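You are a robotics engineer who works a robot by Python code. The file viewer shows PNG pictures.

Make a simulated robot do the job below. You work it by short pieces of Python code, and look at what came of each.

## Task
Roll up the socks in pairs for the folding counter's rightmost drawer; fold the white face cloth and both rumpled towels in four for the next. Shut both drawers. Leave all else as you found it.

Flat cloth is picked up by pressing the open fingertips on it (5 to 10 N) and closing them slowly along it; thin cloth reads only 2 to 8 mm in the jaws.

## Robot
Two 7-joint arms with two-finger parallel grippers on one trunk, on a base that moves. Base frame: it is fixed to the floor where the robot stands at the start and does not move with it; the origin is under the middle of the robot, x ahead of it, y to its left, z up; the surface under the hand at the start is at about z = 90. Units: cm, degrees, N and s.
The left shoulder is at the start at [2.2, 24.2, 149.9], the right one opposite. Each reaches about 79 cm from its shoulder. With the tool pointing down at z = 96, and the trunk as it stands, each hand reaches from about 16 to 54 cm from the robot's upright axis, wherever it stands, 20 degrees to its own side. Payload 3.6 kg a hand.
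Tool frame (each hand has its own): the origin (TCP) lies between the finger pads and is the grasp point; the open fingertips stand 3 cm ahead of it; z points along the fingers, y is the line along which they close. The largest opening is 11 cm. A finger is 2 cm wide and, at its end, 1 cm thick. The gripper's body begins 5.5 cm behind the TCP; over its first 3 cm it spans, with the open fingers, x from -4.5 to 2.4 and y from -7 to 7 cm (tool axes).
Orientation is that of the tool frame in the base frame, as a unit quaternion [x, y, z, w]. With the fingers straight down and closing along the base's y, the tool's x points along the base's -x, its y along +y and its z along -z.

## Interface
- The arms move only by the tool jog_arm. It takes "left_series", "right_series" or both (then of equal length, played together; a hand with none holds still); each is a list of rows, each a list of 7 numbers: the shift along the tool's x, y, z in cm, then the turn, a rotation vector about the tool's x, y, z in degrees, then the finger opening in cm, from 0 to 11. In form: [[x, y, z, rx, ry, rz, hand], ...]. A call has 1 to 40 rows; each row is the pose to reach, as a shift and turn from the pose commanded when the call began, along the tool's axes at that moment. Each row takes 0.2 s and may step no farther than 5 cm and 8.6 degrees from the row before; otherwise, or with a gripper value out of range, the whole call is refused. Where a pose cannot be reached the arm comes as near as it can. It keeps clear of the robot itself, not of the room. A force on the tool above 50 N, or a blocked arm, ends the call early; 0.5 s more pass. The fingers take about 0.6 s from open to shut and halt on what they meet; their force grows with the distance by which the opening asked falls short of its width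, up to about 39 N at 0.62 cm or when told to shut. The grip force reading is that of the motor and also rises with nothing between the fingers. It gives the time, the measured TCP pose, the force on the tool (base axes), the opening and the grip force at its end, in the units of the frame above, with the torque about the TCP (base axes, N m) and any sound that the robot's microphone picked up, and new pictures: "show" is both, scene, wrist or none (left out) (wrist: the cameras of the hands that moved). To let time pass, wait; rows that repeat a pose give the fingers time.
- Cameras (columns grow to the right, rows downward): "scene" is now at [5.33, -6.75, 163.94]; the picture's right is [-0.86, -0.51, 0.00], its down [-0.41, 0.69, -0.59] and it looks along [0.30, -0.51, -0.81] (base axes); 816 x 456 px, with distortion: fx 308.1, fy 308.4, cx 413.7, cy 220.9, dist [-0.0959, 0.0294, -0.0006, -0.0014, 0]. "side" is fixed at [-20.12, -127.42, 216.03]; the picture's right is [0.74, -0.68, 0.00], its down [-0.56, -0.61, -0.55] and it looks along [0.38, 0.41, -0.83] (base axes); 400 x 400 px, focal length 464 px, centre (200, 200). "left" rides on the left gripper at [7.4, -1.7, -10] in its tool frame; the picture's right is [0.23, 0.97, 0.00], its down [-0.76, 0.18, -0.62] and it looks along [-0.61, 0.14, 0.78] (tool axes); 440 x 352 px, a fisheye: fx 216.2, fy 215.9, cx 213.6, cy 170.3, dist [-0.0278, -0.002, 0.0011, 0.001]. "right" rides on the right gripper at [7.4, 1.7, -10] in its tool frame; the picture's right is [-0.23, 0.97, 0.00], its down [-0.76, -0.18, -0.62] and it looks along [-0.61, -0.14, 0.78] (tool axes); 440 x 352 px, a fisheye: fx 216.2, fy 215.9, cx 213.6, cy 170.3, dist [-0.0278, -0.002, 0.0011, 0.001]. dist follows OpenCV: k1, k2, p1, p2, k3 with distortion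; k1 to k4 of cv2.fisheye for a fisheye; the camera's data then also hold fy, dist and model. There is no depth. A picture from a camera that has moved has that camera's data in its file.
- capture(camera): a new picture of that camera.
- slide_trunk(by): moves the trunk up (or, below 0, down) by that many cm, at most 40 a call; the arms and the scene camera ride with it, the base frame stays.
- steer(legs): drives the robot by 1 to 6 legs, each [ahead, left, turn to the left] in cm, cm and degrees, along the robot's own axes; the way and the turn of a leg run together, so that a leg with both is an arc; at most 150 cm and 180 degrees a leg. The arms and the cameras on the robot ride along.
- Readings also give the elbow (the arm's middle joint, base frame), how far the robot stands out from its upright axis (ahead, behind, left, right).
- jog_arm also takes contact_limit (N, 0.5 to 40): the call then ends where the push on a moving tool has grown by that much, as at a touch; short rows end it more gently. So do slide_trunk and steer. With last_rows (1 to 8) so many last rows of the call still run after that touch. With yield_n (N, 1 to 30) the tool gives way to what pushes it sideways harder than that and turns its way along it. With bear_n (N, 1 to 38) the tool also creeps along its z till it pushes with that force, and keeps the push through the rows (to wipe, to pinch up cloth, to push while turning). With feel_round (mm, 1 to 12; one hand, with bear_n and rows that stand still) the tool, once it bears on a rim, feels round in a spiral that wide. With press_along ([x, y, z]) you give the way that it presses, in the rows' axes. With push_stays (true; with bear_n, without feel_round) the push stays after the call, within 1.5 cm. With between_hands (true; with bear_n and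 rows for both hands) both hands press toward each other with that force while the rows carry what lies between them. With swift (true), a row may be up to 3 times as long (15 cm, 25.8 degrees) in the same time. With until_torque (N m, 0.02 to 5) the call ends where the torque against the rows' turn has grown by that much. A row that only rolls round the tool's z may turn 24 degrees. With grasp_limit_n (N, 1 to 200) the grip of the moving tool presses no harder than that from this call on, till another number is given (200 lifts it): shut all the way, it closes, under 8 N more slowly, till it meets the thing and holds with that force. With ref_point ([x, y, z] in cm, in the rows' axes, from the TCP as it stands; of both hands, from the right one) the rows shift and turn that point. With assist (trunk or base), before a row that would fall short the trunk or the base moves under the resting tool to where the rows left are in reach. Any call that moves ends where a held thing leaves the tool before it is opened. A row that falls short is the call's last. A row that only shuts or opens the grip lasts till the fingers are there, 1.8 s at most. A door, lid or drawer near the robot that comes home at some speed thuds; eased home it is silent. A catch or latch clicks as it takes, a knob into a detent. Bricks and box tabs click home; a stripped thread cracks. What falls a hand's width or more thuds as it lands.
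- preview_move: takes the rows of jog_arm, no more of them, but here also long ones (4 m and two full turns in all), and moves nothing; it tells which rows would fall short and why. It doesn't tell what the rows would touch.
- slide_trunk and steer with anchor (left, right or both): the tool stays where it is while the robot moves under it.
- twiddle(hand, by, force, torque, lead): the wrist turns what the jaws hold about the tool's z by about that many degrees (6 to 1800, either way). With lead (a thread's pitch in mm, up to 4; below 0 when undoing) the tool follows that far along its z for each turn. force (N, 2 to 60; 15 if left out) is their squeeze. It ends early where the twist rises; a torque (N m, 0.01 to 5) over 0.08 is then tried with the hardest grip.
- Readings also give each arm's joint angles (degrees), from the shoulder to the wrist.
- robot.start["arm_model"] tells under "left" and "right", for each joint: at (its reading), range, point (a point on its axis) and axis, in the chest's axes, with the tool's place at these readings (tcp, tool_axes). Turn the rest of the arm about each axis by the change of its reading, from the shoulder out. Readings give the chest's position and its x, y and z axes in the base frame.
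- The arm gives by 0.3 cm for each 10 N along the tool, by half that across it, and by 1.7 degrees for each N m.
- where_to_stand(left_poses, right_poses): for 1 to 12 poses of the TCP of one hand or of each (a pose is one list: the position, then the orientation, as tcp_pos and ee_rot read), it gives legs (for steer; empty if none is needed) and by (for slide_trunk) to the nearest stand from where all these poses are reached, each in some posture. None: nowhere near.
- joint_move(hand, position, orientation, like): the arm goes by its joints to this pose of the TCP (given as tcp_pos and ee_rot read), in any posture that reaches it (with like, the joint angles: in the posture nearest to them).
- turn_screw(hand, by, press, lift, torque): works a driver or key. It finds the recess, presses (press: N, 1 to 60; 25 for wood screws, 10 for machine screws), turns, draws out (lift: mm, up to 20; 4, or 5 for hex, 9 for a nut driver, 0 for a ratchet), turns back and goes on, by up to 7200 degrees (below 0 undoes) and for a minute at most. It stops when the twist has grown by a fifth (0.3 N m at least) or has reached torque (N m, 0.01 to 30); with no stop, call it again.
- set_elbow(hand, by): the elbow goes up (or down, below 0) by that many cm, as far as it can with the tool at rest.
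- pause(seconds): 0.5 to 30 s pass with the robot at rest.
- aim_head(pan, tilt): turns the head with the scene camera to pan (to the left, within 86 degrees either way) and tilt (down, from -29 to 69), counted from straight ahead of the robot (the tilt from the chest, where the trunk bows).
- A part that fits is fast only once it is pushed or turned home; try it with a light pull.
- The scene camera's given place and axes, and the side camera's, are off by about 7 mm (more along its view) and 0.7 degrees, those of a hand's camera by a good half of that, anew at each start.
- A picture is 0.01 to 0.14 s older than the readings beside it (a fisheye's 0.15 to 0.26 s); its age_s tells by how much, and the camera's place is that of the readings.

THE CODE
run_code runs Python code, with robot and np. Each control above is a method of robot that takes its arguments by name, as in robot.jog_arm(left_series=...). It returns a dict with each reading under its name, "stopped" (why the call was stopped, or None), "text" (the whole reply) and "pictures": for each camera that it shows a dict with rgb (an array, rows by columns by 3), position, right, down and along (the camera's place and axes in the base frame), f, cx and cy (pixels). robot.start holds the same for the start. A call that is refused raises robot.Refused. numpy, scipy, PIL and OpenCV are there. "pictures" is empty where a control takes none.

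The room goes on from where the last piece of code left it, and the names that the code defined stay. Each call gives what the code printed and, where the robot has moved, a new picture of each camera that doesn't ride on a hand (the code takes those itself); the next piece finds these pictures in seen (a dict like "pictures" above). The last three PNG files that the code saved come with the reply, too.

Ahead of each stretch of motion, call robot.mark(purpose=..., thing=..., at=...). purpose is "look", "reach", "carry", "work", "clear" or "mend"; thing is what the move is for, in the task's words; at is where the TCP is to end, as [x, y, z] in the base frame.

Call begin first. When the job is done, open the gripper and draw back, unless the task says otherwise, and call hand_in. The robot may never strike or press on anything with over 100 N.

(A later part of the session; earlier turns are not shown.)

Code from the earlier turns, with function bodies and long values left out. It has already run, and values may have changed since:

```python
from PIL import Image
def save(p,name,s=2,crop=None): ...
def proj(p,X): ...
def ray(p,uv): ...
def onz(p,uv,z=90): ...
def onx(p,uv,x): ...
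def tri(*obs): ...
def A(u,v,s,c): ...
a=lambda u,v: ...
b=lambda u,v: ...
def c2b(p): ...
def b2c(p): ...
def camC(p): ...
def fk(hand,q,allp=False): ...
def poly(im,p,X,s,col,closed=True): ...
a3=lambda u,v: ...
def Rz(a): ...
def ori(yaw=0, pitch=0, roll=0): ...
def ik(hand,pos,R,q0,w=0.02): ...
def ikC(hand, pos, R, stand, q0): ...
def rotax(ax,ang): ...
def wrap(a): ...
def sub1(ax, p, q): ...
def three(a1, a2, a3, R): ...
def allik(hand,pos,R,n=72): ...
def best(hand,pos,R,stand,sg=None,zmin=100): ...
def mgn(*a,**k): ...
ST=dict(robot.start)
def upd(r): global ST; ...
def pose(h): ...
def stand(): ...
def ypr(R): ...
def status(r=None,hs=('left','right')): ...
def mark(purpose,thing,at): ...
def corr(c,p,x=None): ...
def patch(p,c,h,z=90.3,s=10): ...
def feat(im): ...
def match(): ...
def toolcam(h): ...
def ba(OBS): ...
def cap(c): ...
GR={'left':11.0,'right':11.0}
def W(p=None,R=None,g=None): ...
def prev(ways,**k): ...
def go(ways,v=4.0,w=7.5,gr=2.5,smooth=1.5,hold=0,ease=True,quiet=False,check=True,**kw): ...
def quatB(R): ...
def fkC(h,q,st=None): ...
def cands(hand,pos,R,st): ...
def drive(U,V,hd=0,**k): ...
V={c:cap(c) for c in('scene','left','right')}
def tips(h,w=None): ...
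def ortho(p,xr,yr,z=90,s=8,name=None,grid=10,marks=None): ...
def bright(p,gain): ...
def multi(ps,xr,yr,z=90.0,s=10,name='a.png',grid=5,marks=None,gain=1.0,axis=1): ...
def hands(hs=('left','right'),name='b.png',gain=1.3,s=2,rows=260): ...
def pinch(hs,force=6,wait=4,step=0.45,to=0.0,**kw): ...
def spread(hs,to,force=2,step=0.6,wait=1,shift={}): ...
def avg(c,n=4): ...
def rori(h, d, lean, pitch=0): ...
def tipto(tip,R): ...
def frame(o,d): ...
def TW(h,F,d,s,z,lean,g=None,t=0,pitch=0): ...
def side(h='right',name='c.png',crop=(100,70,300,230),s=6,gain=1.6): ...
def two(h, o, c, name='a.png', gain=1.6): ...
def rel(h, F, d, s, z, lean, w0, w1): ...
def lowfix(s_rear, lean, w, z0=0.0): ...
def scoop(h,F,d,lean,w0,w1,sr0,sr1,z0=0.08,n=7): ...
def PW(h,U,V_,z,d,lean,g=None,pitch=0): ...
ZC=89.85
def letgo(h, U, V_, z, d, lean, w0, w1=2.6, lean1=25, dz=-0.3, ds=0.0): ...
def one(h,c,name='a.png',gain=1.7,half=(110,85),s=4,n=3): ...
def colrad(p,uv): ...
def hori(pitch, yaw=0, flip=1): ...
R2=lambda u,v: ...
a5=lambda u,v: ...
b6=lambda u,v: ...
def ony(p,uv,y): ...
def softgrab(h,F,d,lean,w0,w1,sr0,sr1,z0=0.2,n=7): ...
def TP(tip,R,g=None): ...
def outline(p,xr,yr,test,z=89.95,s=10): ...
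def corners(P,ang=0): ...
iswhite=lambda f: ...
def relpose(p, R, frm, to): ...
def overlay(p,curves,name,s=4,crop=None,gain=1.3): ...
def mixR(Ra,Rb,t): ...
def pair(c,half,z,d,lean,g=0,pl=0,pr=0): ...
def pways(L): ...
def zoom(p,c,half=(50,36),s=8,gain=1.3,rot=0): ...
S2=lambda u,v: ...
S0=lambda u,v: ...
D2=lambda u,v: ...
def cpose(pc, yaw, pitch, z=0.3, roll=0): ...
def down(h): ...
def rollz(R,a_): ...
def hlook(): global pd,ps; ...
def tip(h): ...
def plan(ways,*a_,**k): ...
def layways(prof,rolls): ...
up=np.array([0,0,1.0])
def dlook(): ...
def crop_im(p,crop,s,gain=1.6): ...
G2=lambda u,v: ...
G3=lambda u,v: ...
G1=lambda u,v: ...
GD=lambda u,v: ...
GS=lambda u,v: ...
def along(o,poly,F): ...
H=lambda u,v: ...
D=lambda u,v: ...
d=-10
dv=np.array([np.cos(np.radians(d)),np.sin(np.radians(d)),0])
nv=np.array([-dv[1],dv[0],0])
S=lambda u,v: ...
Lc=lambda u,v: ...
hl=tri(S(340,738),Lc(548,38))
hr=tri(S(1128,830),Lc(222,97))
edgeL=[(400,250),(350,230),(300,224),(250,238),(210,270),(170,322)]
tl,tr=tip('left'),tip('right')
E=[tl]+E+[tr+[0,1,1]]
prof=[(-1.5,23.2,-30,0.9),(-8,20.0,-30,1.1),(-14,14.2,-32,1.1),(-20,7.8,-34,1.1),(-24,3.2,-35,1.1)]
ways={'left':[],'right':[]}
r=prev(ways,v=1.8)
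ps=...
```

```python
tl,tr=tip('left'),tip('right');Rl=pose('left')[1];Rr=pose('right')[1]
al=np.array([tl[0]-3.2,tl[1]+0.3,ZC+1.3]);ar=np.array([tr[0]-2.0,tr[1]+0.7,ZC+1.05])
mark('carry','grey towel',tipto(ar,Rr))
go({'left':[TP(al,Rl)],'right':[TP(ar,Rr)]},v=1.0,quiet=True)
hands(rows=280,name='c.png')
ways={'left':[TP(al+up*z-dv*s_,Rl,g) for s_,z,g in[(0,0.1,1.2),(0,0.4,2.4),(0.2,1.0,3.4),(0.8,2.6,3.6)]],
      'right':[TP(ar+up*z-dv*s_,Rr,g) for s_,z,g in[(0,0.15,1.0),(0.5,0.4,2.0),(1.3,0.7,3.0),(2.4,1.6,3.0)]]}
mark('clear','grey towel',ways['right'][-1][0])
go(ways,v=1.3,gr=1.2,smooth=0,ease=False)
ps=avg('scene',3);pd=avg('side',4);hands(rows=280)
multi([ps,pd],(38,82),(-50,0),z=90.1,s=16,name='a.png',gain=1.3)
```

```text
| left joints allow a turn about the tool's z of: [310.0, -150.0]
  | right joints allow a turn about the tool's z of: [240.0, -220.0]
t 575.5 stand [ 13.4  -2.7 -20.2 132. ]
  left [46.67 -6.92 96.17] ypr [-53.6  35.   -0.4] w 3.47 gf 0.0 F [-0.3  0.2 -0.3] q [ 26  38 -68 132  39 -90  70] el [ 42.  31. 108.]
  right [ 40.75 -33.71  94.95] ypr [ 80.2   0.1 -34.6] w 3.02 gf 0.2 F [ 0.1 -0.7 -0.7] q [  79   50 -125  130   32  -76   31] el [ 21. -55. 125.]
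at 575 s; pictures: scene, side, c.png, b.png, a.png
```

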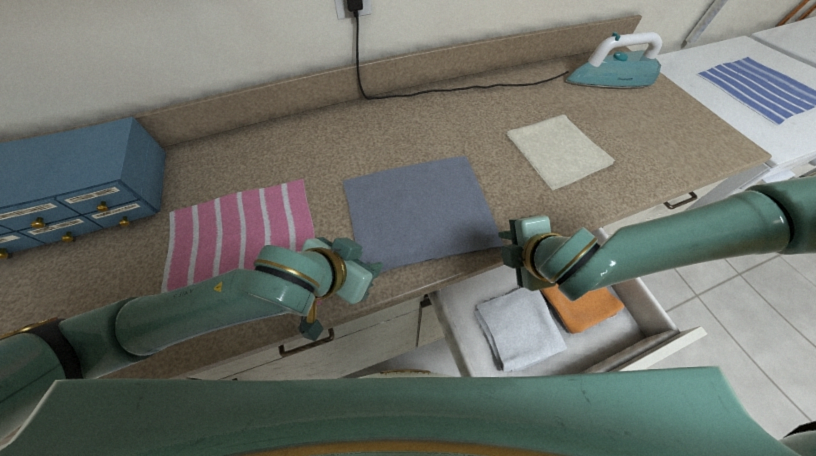

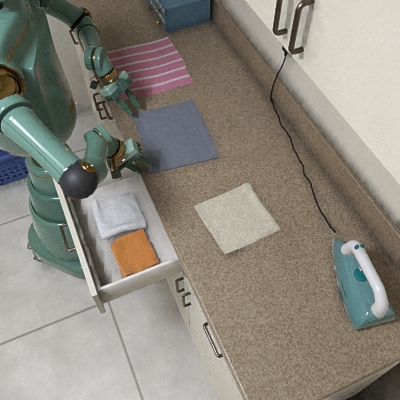

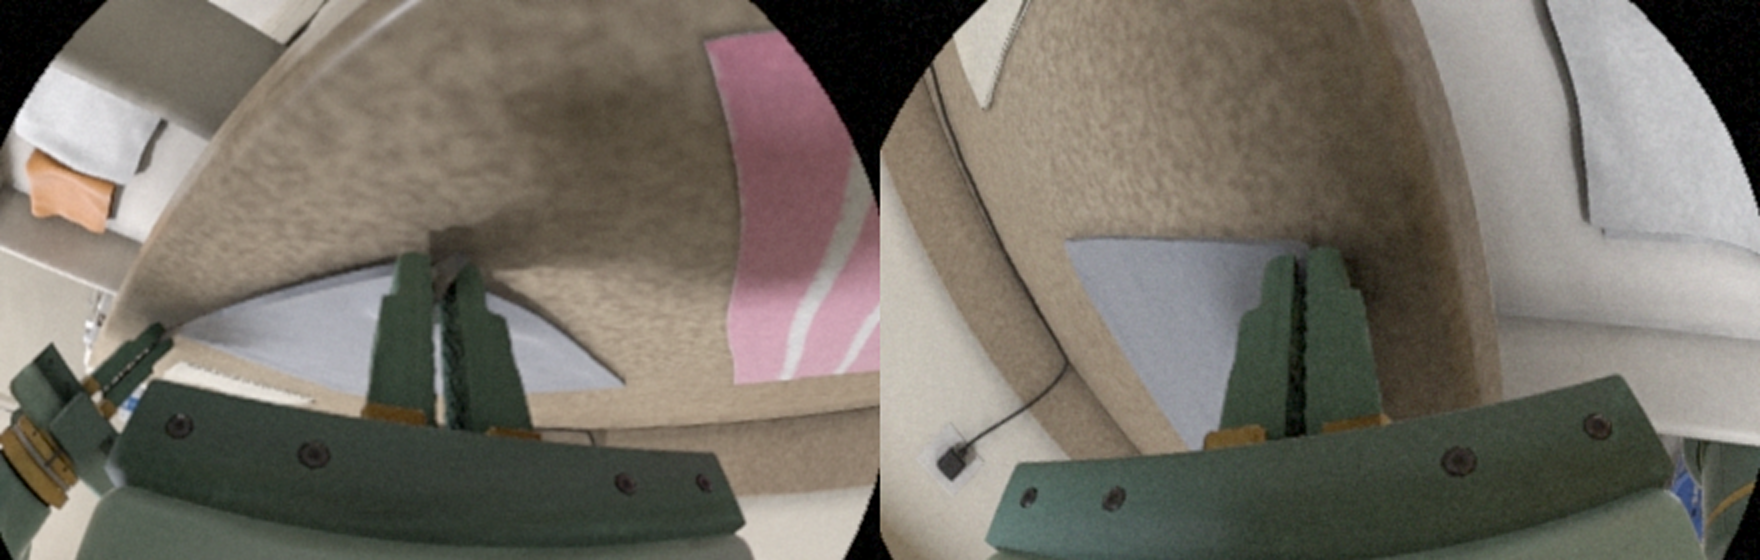

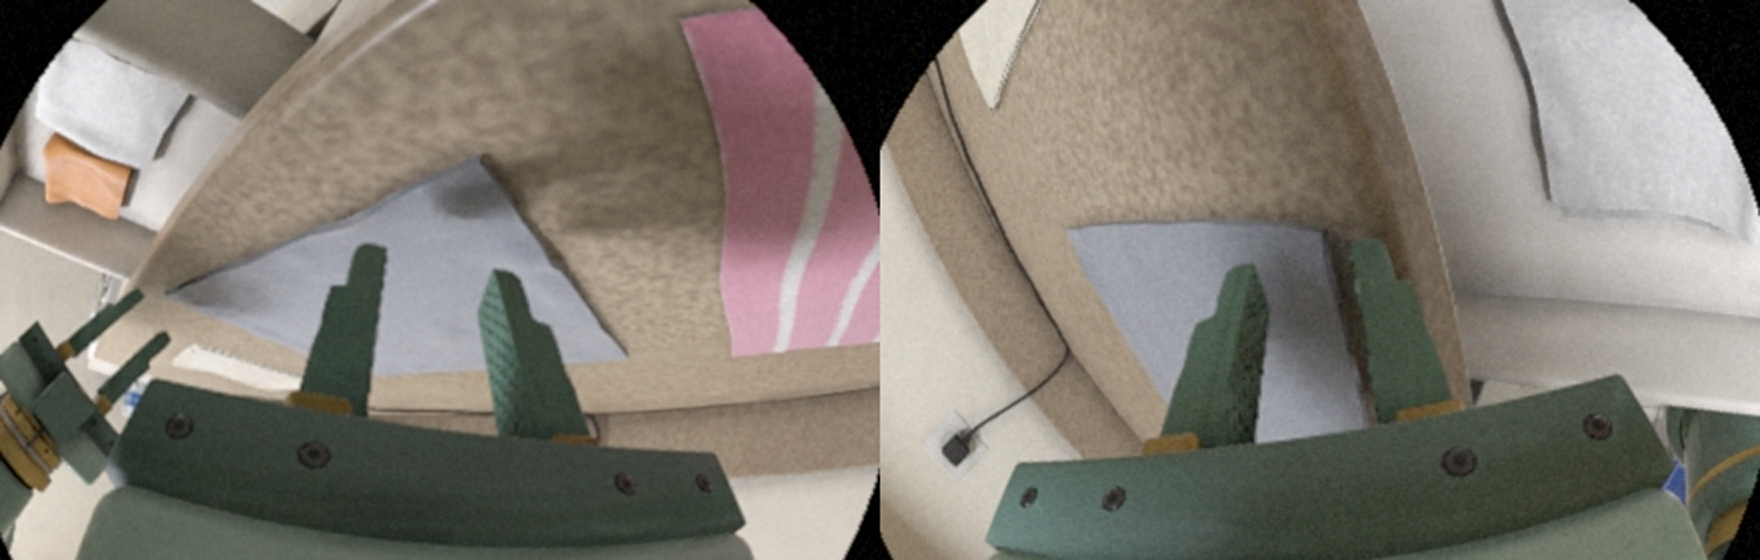

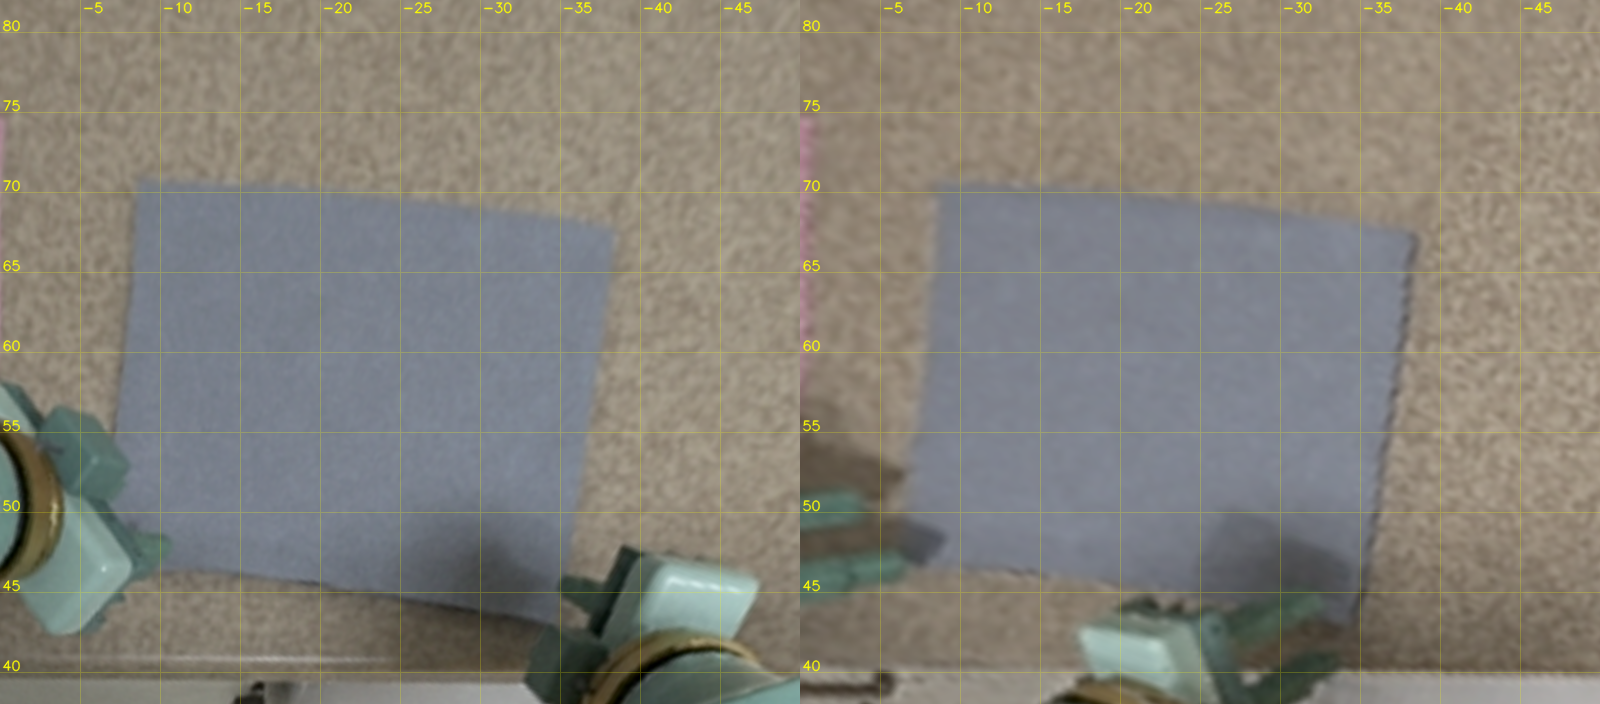

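```python
d=-7;PL=np.array([58.2,-8.8]);PR=np.array([55.35,-35.1])
ways={'left':[TP((52,-8.5,ZC+5.5),ori(-72,20),4),PW('left',*PL,4,d,0,4.8)],'right':[TP((47,-34.5,ZC+5.5),rori('right',d,-20),3.8),PW('right',*PR,4,d,0,4.8)]}
r=prev(ways)
if 'every row' in r['text']:
    mark('reach','grey towel',ways['right'][-1][0])
    go(ways)
    for h in('left','right'): V[h]=avg(h,3)
    im=[ortho(bright(V['left'],1.2),(40,76),(-22,2),90.1,20,grid=5,marks=tips('left')),ortho(bright(V['right'],1.2),(38,74),(-47,-23),90.1,20,grid=5,marks=tips('right'))]
    Image.fromarray(np.concatenate(im,1)).save('a.png')
```

```text
9 rows: every row is in reach
  | left joints allow a turn about the tool's z of: [190.0, -150.0]
  | right joints allow a turn about the tool's z of: [210.0, -150.0]
t 577.7 stand [ 13.4  -2.7 -20.2 132. ]
  left [58.19 -8.87 96.92] ypr [-97.3  -0.3  -0.1] w 4.7 gf 0.0 F [-0.1 -0.3 -0.6] q [  59   24  -73   93   97 -114   24] el [ 53.  19. 116.]
  right [ 55.35 -35.08  96.9 ] ypr [83.2 -0.  -0.3] w 4.7 gf 0.0 F [-0.3 -0.6 -0.4] q [  92   24 -120   80  114  -70  -29] el [ 33. -47. 130.]
at 578 s; pictures: scene, side, a.png
```

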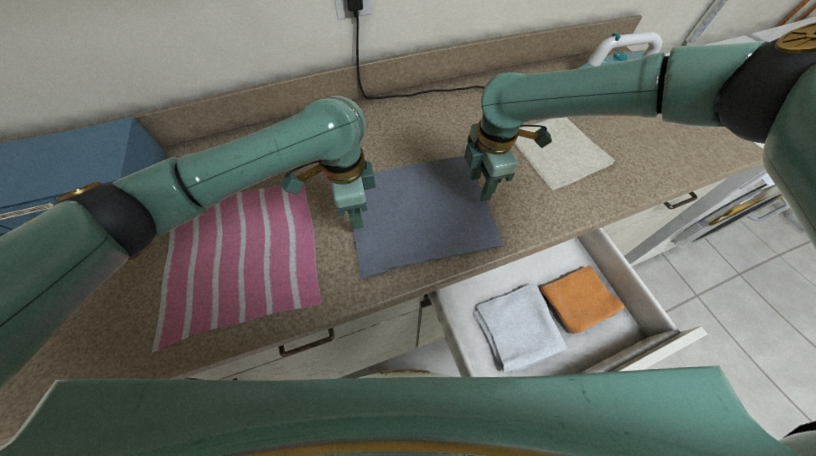

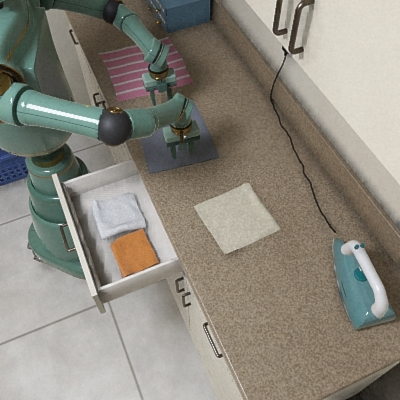

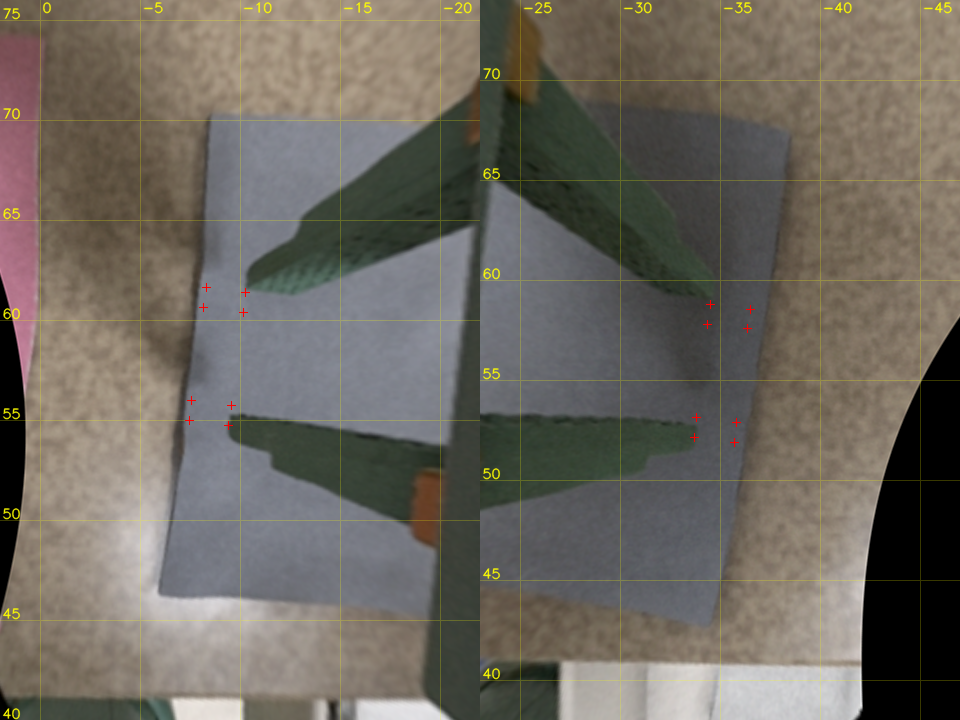

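```python
PL=np.array([58.25,-9.0]);PR=np.array([55.25,-35.25])
ways={'left':[PW('left',*PL,0.35,d,0,4.8)],'right':[PW('right',*PR,0.35,d,0,4.8)]}
go(ways,v=1.5,quiet=True)
r=pinch(['left','right'],force=6,wait=2,step=0.5)
hands()
```

```text
| left_mean force: [-0.28, 0.29, 5.57]
  | right_mean force: [-0.45, -0.51, 5.4]
  | left joints allow a turn about the tool's z of: [190.0, -150.0]
  | right joints allow a turn about the tool's z of: [210.0, -140.0]
t 582.4 stand [ 13.4  -2.7 -20.2 132. ]
  left [58.28 -9.02 93.18] ypr [-97.    0.4   0.3] w 0.67 gf 23.0 F [-0.5  0.5  5.6] q [  55   23  -73   89   90 -108   19] el [ 51.  19. 114.]
  right [ 55.27 -35.22  93.18] ypr [82.9  0.2 -0.1] w 0.39 gf 38.7 F [-0.9 -0.2  7.1] q [  87   23 -119   75  111  -68  -32] el [ 33. -46. 127.]
at 582 s; pictures: scene, side, b.png
```

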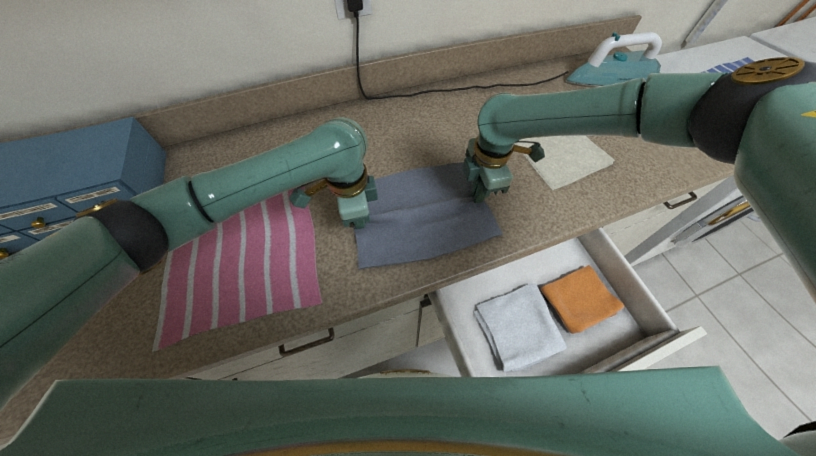

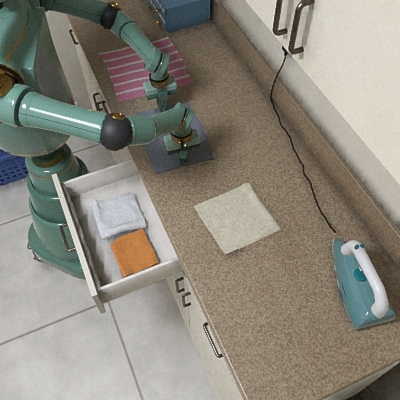

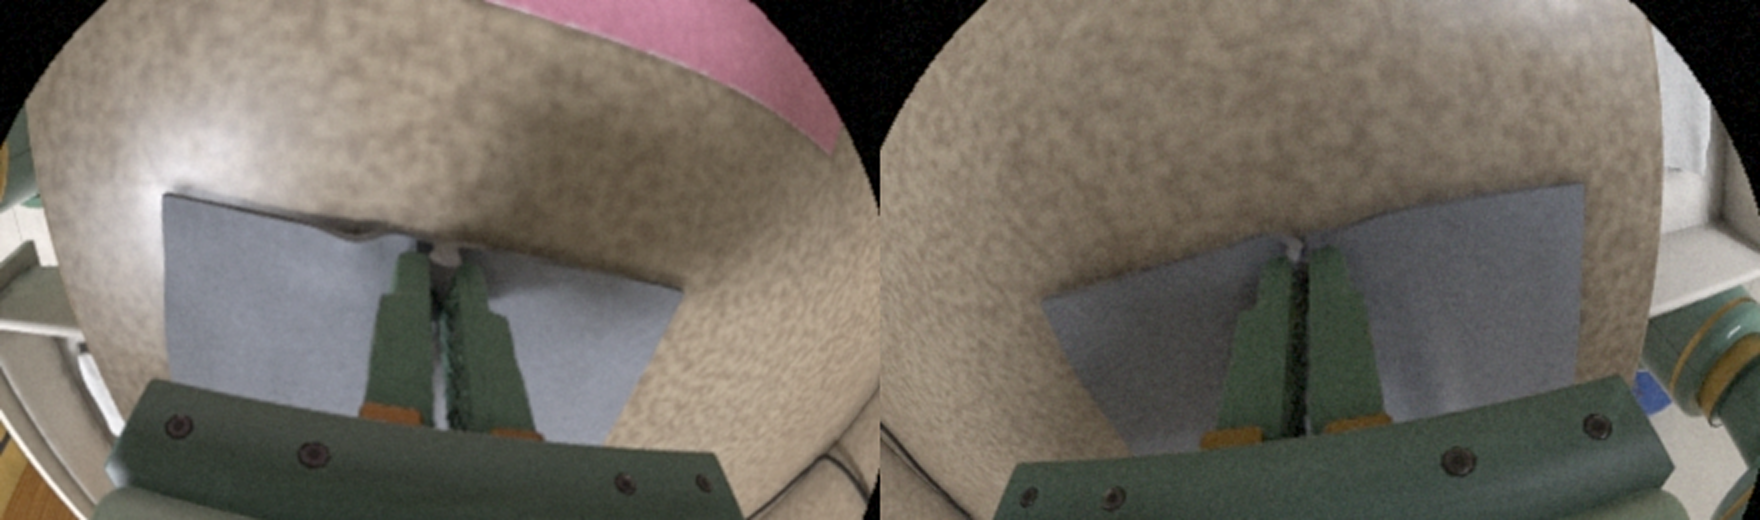

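```python
pl=pose('left')[0];pr=pose('right')[0];c0=(pl+pr)[:2]/2;half=np.linalg.norm(pl-pr)/2;print(c0,half)
dv=np.array([np.cos(np.radians(d)),np.sin(np.radians(d))]);c1=c0+dv*6
ways=pways([pair(c0,half+0.1,5,d,0),pair(c0+dv*1.5,half+0.2,10.8,d,0),pair(c1,half+0.25,13.7,d,-5)])
r=prev(ways,v=2)
if 'every row' in r['text']:
    mark('work','grey towel',ways['right'][-1][0])
    go(ways,v=2)
    hands(rows=300)
    ps=avg('scene',2);save(bright(ps,1.5),'a.png',6,crop=(320,90,540,230))
```

```text
[ 56.77 -22.12] 13.182962489516534
10 rows: every row is in reach
  | left joints allow a turn about the tool's z of: [210.0, -150.0]
  | right joints allow a turn about the tool's z of: [220.0, -150.0]
t 584.9 stand [ 13.4  -2.7 -20.2 132. ]
  left [ 64.13  -9.55 106.28] ypr [-96.9  -0.4   5. ] w 0.62 gf 20.0 F [-0.4 -0.5 -0.4] q [  72   24  -72   90  106 -120   25] el [ 55.  18. 122.]
  right [ 60.86 -36.19 106.26] ypr [82.7 -0.4 -4.9] w 0.39 gf 39.0 F [-0.2 -0.4 -0.6] q [ 100   23 -114   74  122  -79  -32] el [ 34. -46. 134.]
at 586 s; pictures: scene, side, b.png, a.png
```

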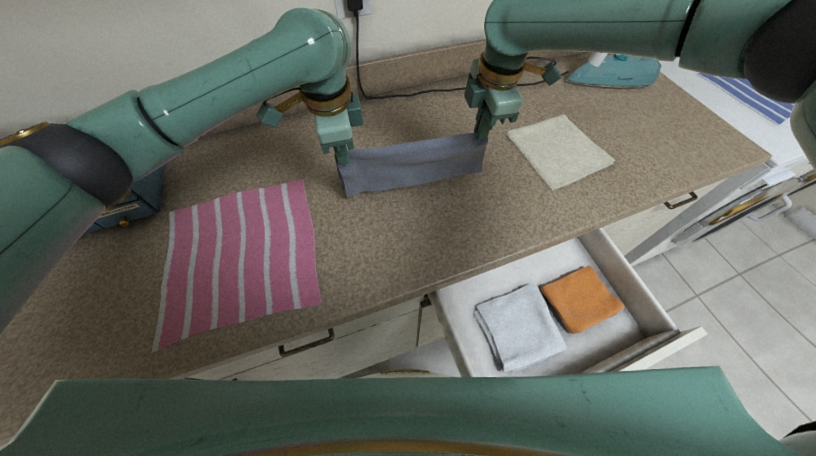

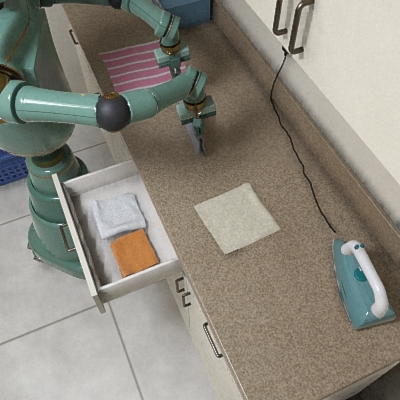

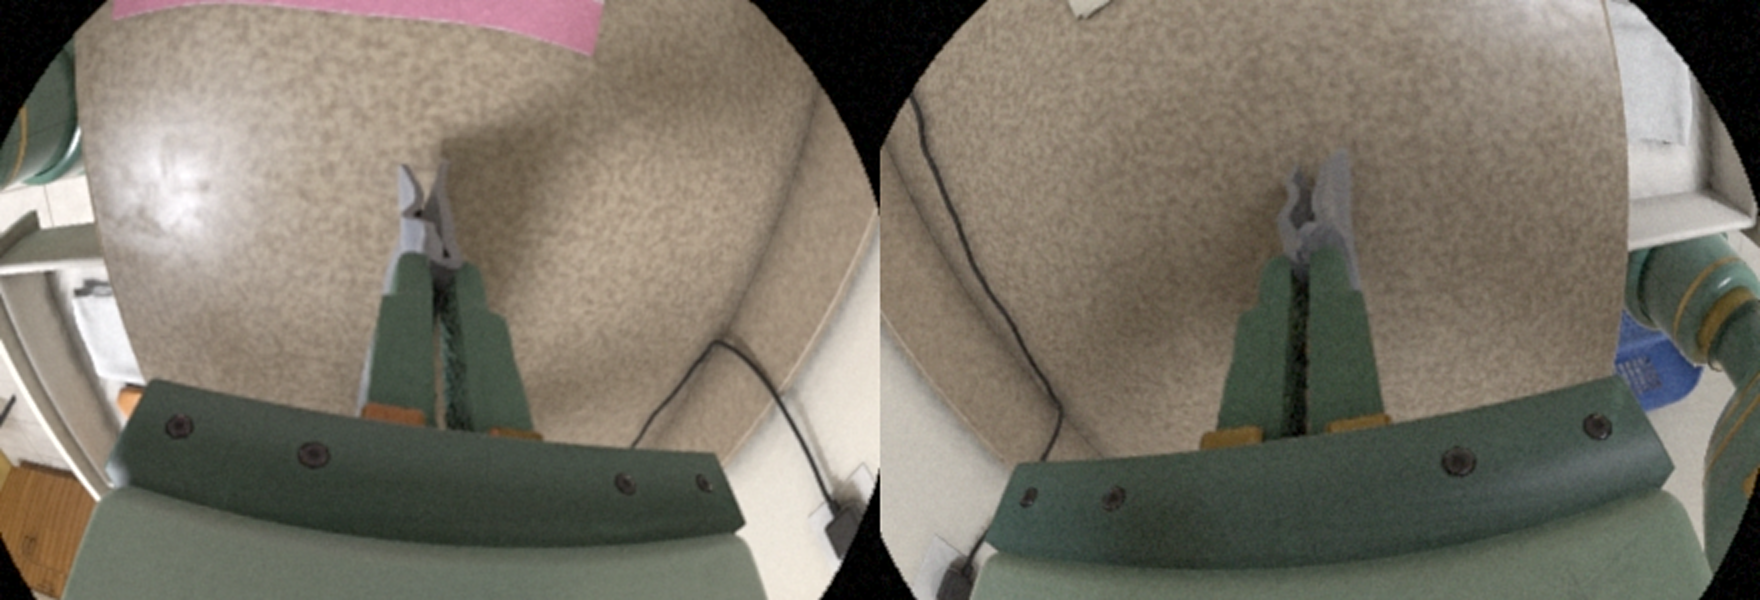

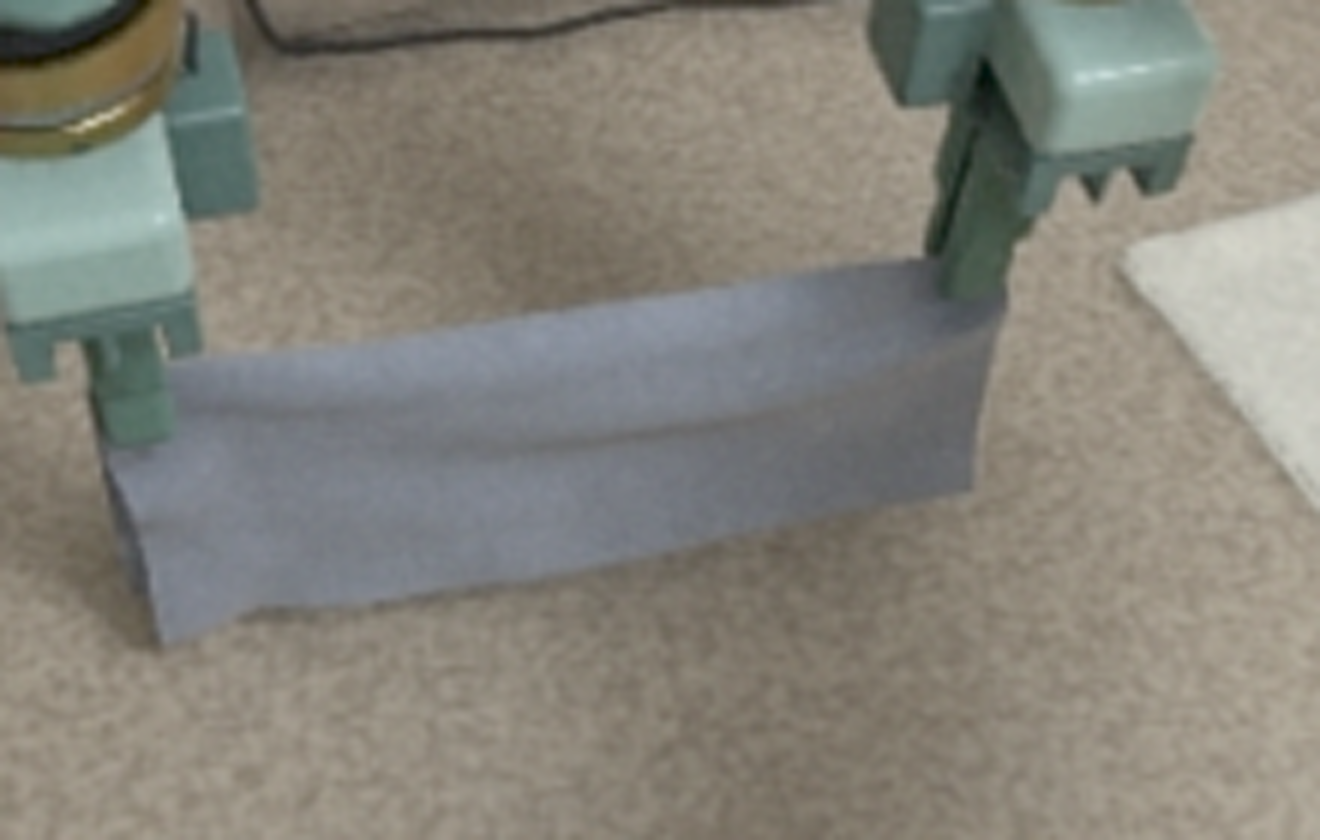

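```python
ways=pways([pair(c1+dv*s_,half+0.25,z,d,l) for s_,z,l in[(-1.5,11.0,-10),(-6.2,9.2,-18),(-10,5.6,-26),(-14.5,1.1,-35)]])
r=prev(ways,v=1.5)
if 'every row' in r['text']:
    mark('work','grey towel',ways['right'][-1][0])
    go(ways,v=1.5)
    hands(rows=300)
    multi([avg('scene',3),avg('side',3)],(38,72),(-46,0),z=90.3,s=17,name='a.png',gain=1.4)
```

```text
16 rows: every row is in reach
  | left joints allow a turn about the tool's z of: [270.0, -180.0]
  | right joints allow a turn about the tool's z of: [240.0, -210.0]
t 590.2 stand [ 13.4  -2.7 -20.2 131.9]
  left [48.21 -7.52 93.38] ypr [-97.1   0.1  35. ] w 0.45 gf 39.5 F [-1.1 -0.2  0.1] q [  49   23  -95  119   56 -128   62] el [ 49.  20. 111.]
  right [ 44.93 -34.18  93.45] ypr [ 83.3   0.5 -35.1] w 0.39 gf 38.6 F [-0.  -0.6 -0.3] q [  78   48 -122  122   32  -66   23] el [ 22. -54. 124.]
at 590 s; pictures: scene, side, b.png, a.png
```

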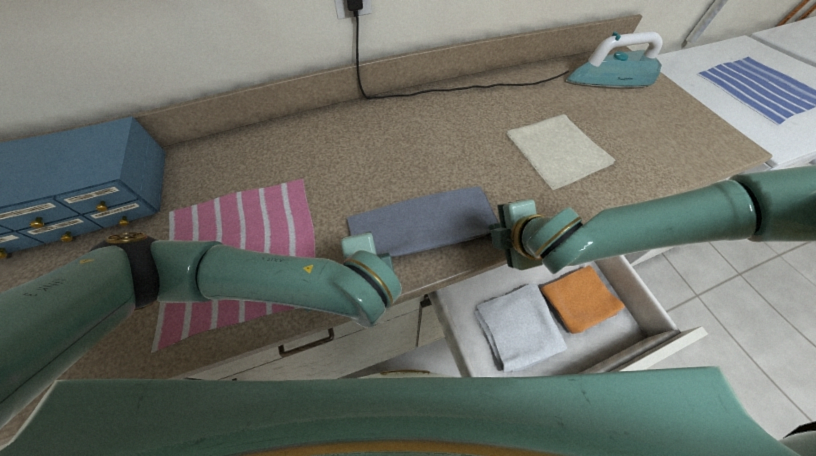

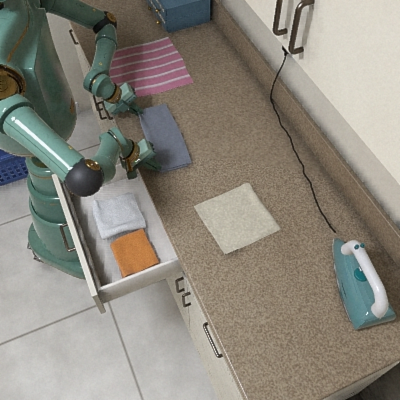

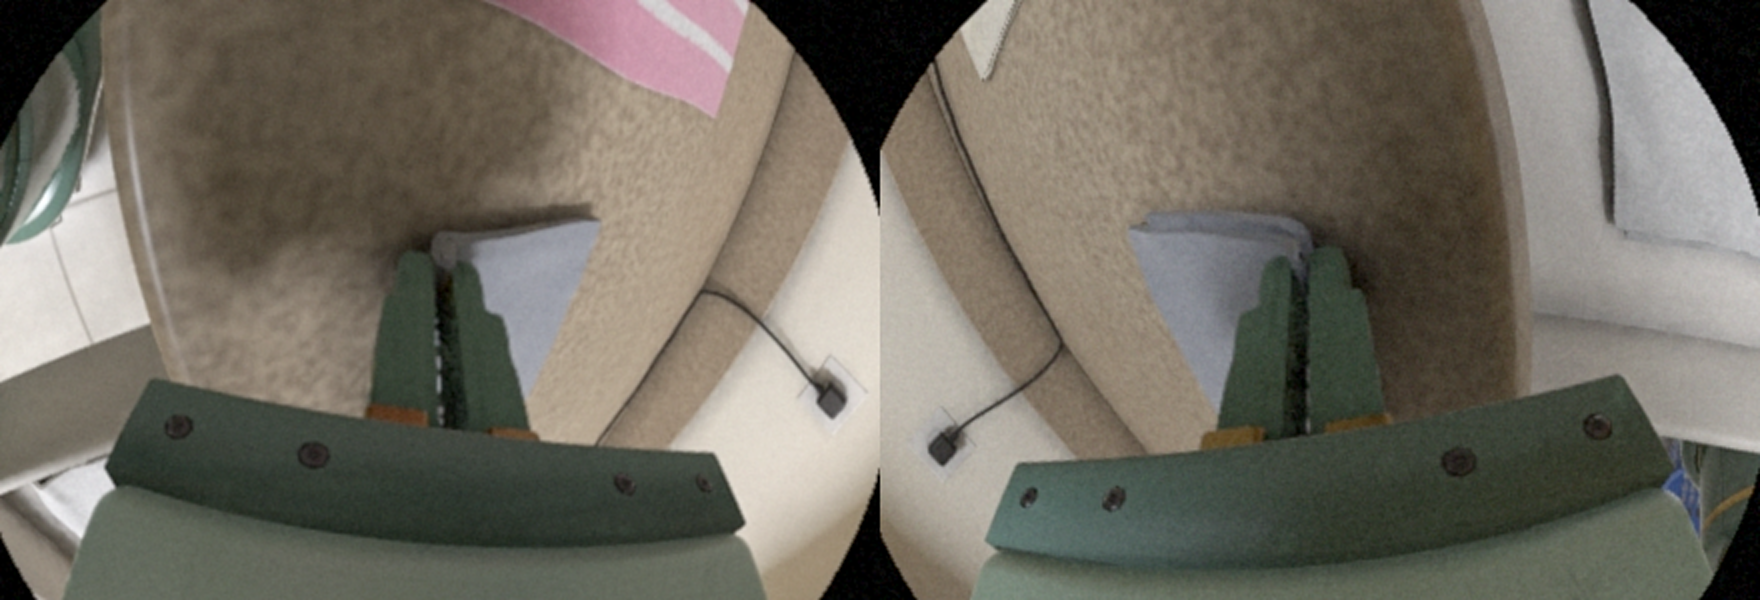

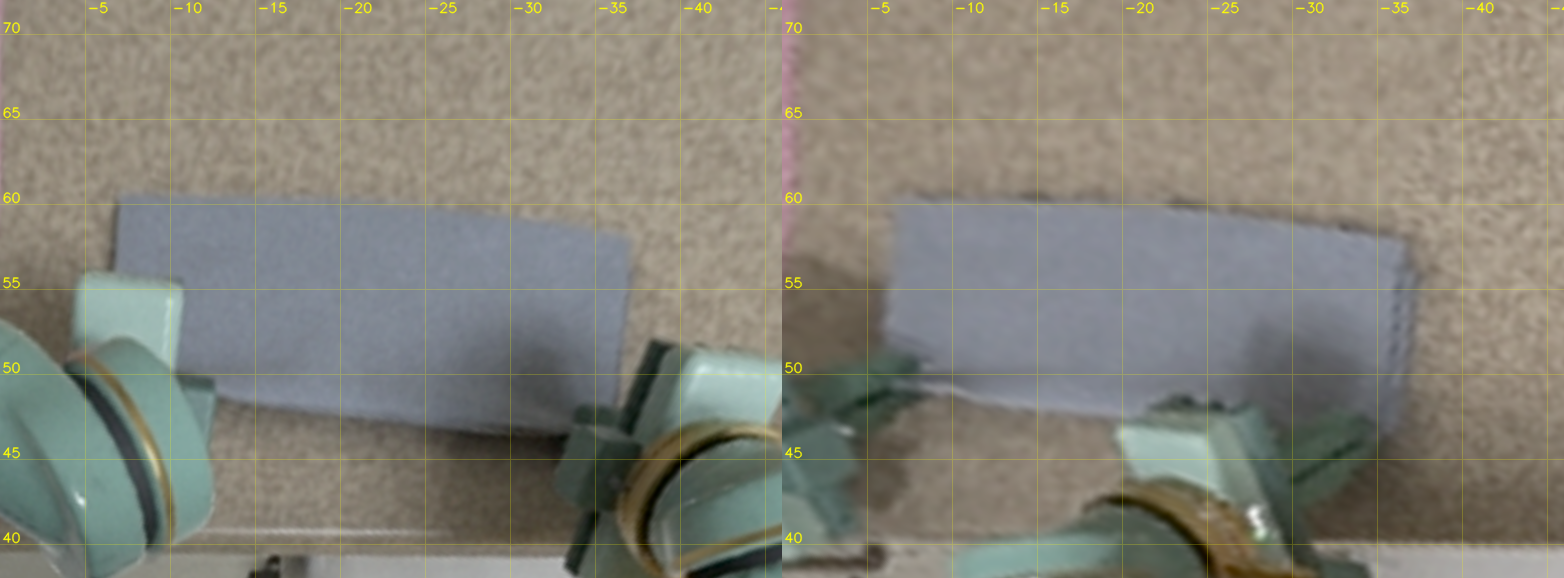

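```python
c2_=c1+dv*-14.5
ways=pways([pair(c2_+dv*s_,half+0.25,z,d,l,g) for s_,z,l,g in[(0,1.25,-35,1.0),(-0.5,1.5,-35,2.0),(-1.3,1.8,-35,3.0),(-2.4,2.2,-35,3.0)]])
mark('clear','grey towel',ways['right'][-1][0])
go(ways,v=1.1,gr=1.0,smooth=0,ease=False,quiet=True)
e1=pair(c2_+dv*-3.4,half+0.25,5.5,d,-32,3.4)
PM=np.array([53.6,-21.7])
ways={'left':[e1[0],W((48,-1,100.5),ori(-90,20,20),5.0),W((52,5,100),ori(-88,42,3),7)],
      'right':[e1[1],W((48,-28,101),ori(42,0,-14),5),W((PM[0],PM[1],ZC+3+5),ori(-6,0),6.4)]}
r=prev(ways)
if 'every row' in r['text']:
    mark('reach','grey towel',ways['right'][-1][0])
    go(ways)
    hands(rows=300)
    multi([avg('scene',3),avg('side',3),avg('right',3)],(40,68),(-42,-2),z=90.4,s=14,name='a.png',marks=tips('right'),gain=1.4)
    V['left']=avg('left',5);one('left',(54,-7,90.3),'c.png',gain=1.5,half=(70,45),s=8,n=5)
```

```text
15 rows: every row is in reach
  | left joints allow a turn about the tool's z of: [160.0, -180.0]
  | right joints allow a turn about the tool's z of: [90.0, -260.0]
t 596.4 stand [ 13.4  -2.7 -20.2 132. ]
  left [ 51.95   5.06 100.06] ypr [-87.7  42.2   3. ] w 6.89 gf 0.0 F [ 0.3  0.1 -0.6] q [ -9  29   1 131  90 -98 -13] el [ 28.  34. 105.]
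  right [ 53.65 -21.67  97.88] ypr [-6.  -0.2 -0.2] w 6.33 gf 0.1 F [-0.3 -0.4 -0.4] q [  85   15 -107   87  107  -84   85] el [ 36. -42. 127.]
at 596 s; pictures: scene, side, b.png, a.png, c.png
```

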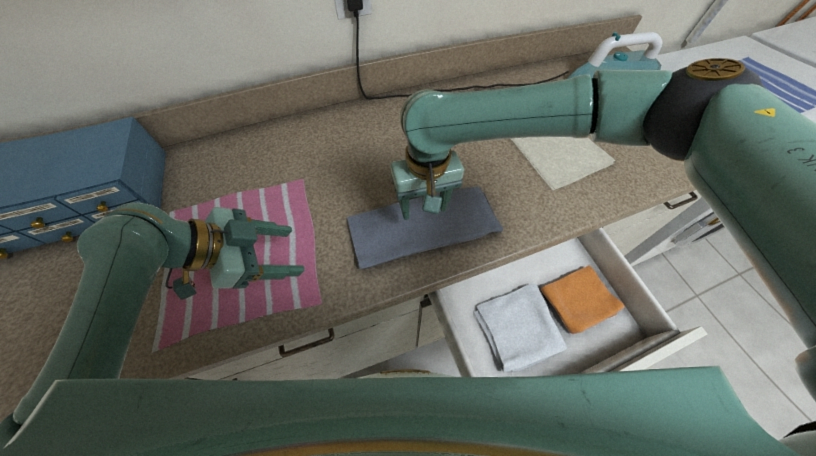

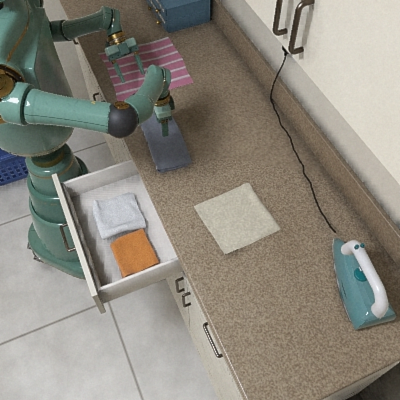

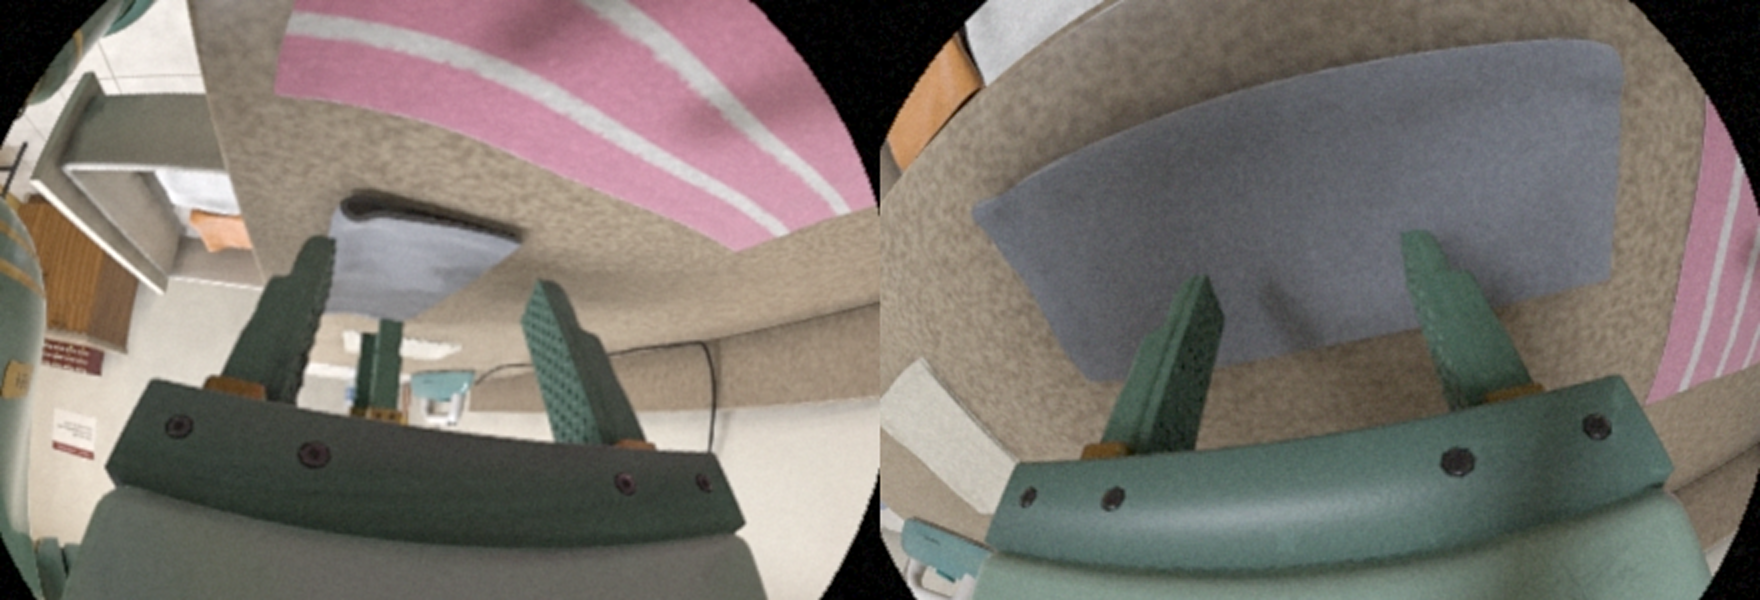

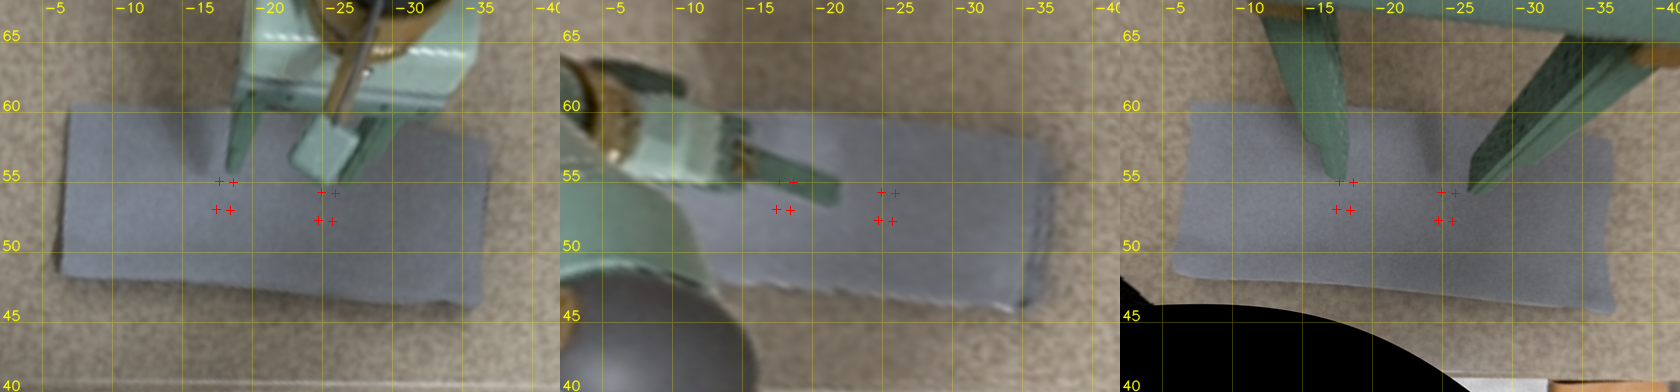

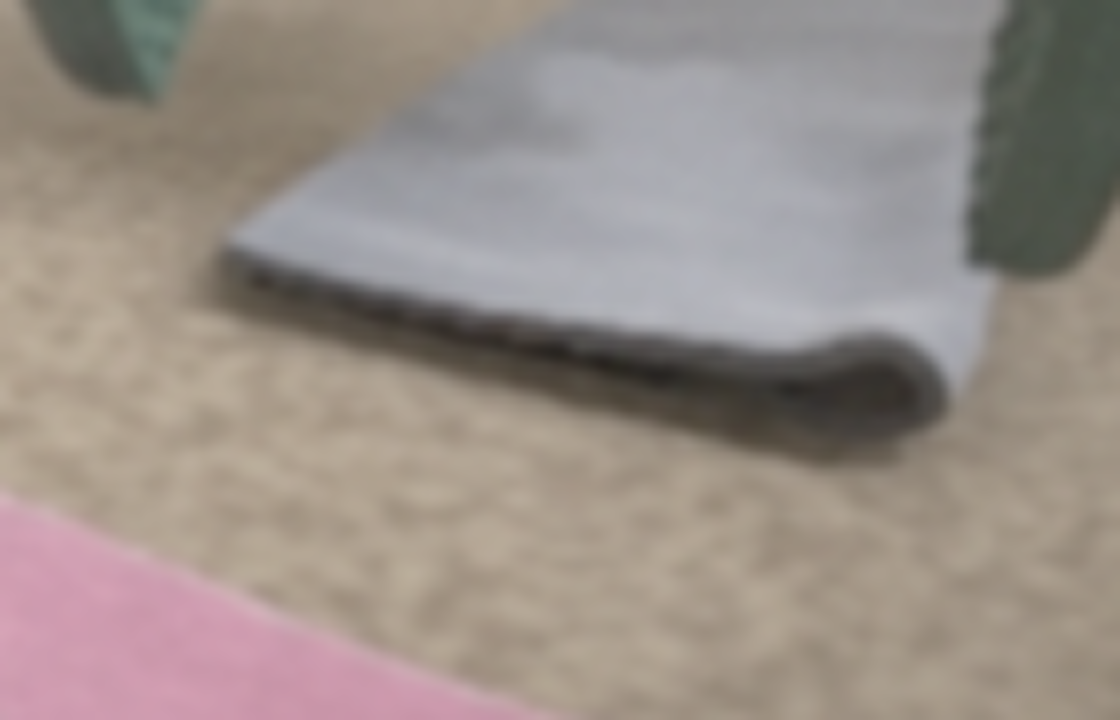

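```python
p=np.array([53.5,-22.1,ZC+3+0.6])
mark('reach','grey towel',p)
go({'right':[W(p,ori(-5,0),6.4)]},v=1.8,quiet=True)
r=pinch(['right'],force=7,wait=2,step=0.6)
if r.get('stopped') and ST['right_grip_width']>1.0:
    GR['right']=ST['right_grip_width'];r=pinch(['right'],force=6,wait=0,step=0.7)
hands(('right',),rows=300,s=3,gain=1.5)
save(bright(avg('scene',3),1.4),'a.png',6,crop=(330,150,520,280))
```

```text
| left_mean force: [0.32, -0.26, -0.54]
  | right_mean force: [-0.75, -1.19, 6.86]
  | right joints allow a turn about the tool's z of: [90.0, -250.0]
t 606.9 stand [ 13.4  -2.7 -20.2 132. ]
  right [ 53.48 -22.1   93.58] ypr [-5.   0.4 -0. ] w 0.9 gf 28.6 F [ 0.5 -0.4  6. ] q [  80   14 -108   84  101  -80   82] el [ 35. -42. 124.]
at 607 s; pictures: scene, side, b.png, a.png
```

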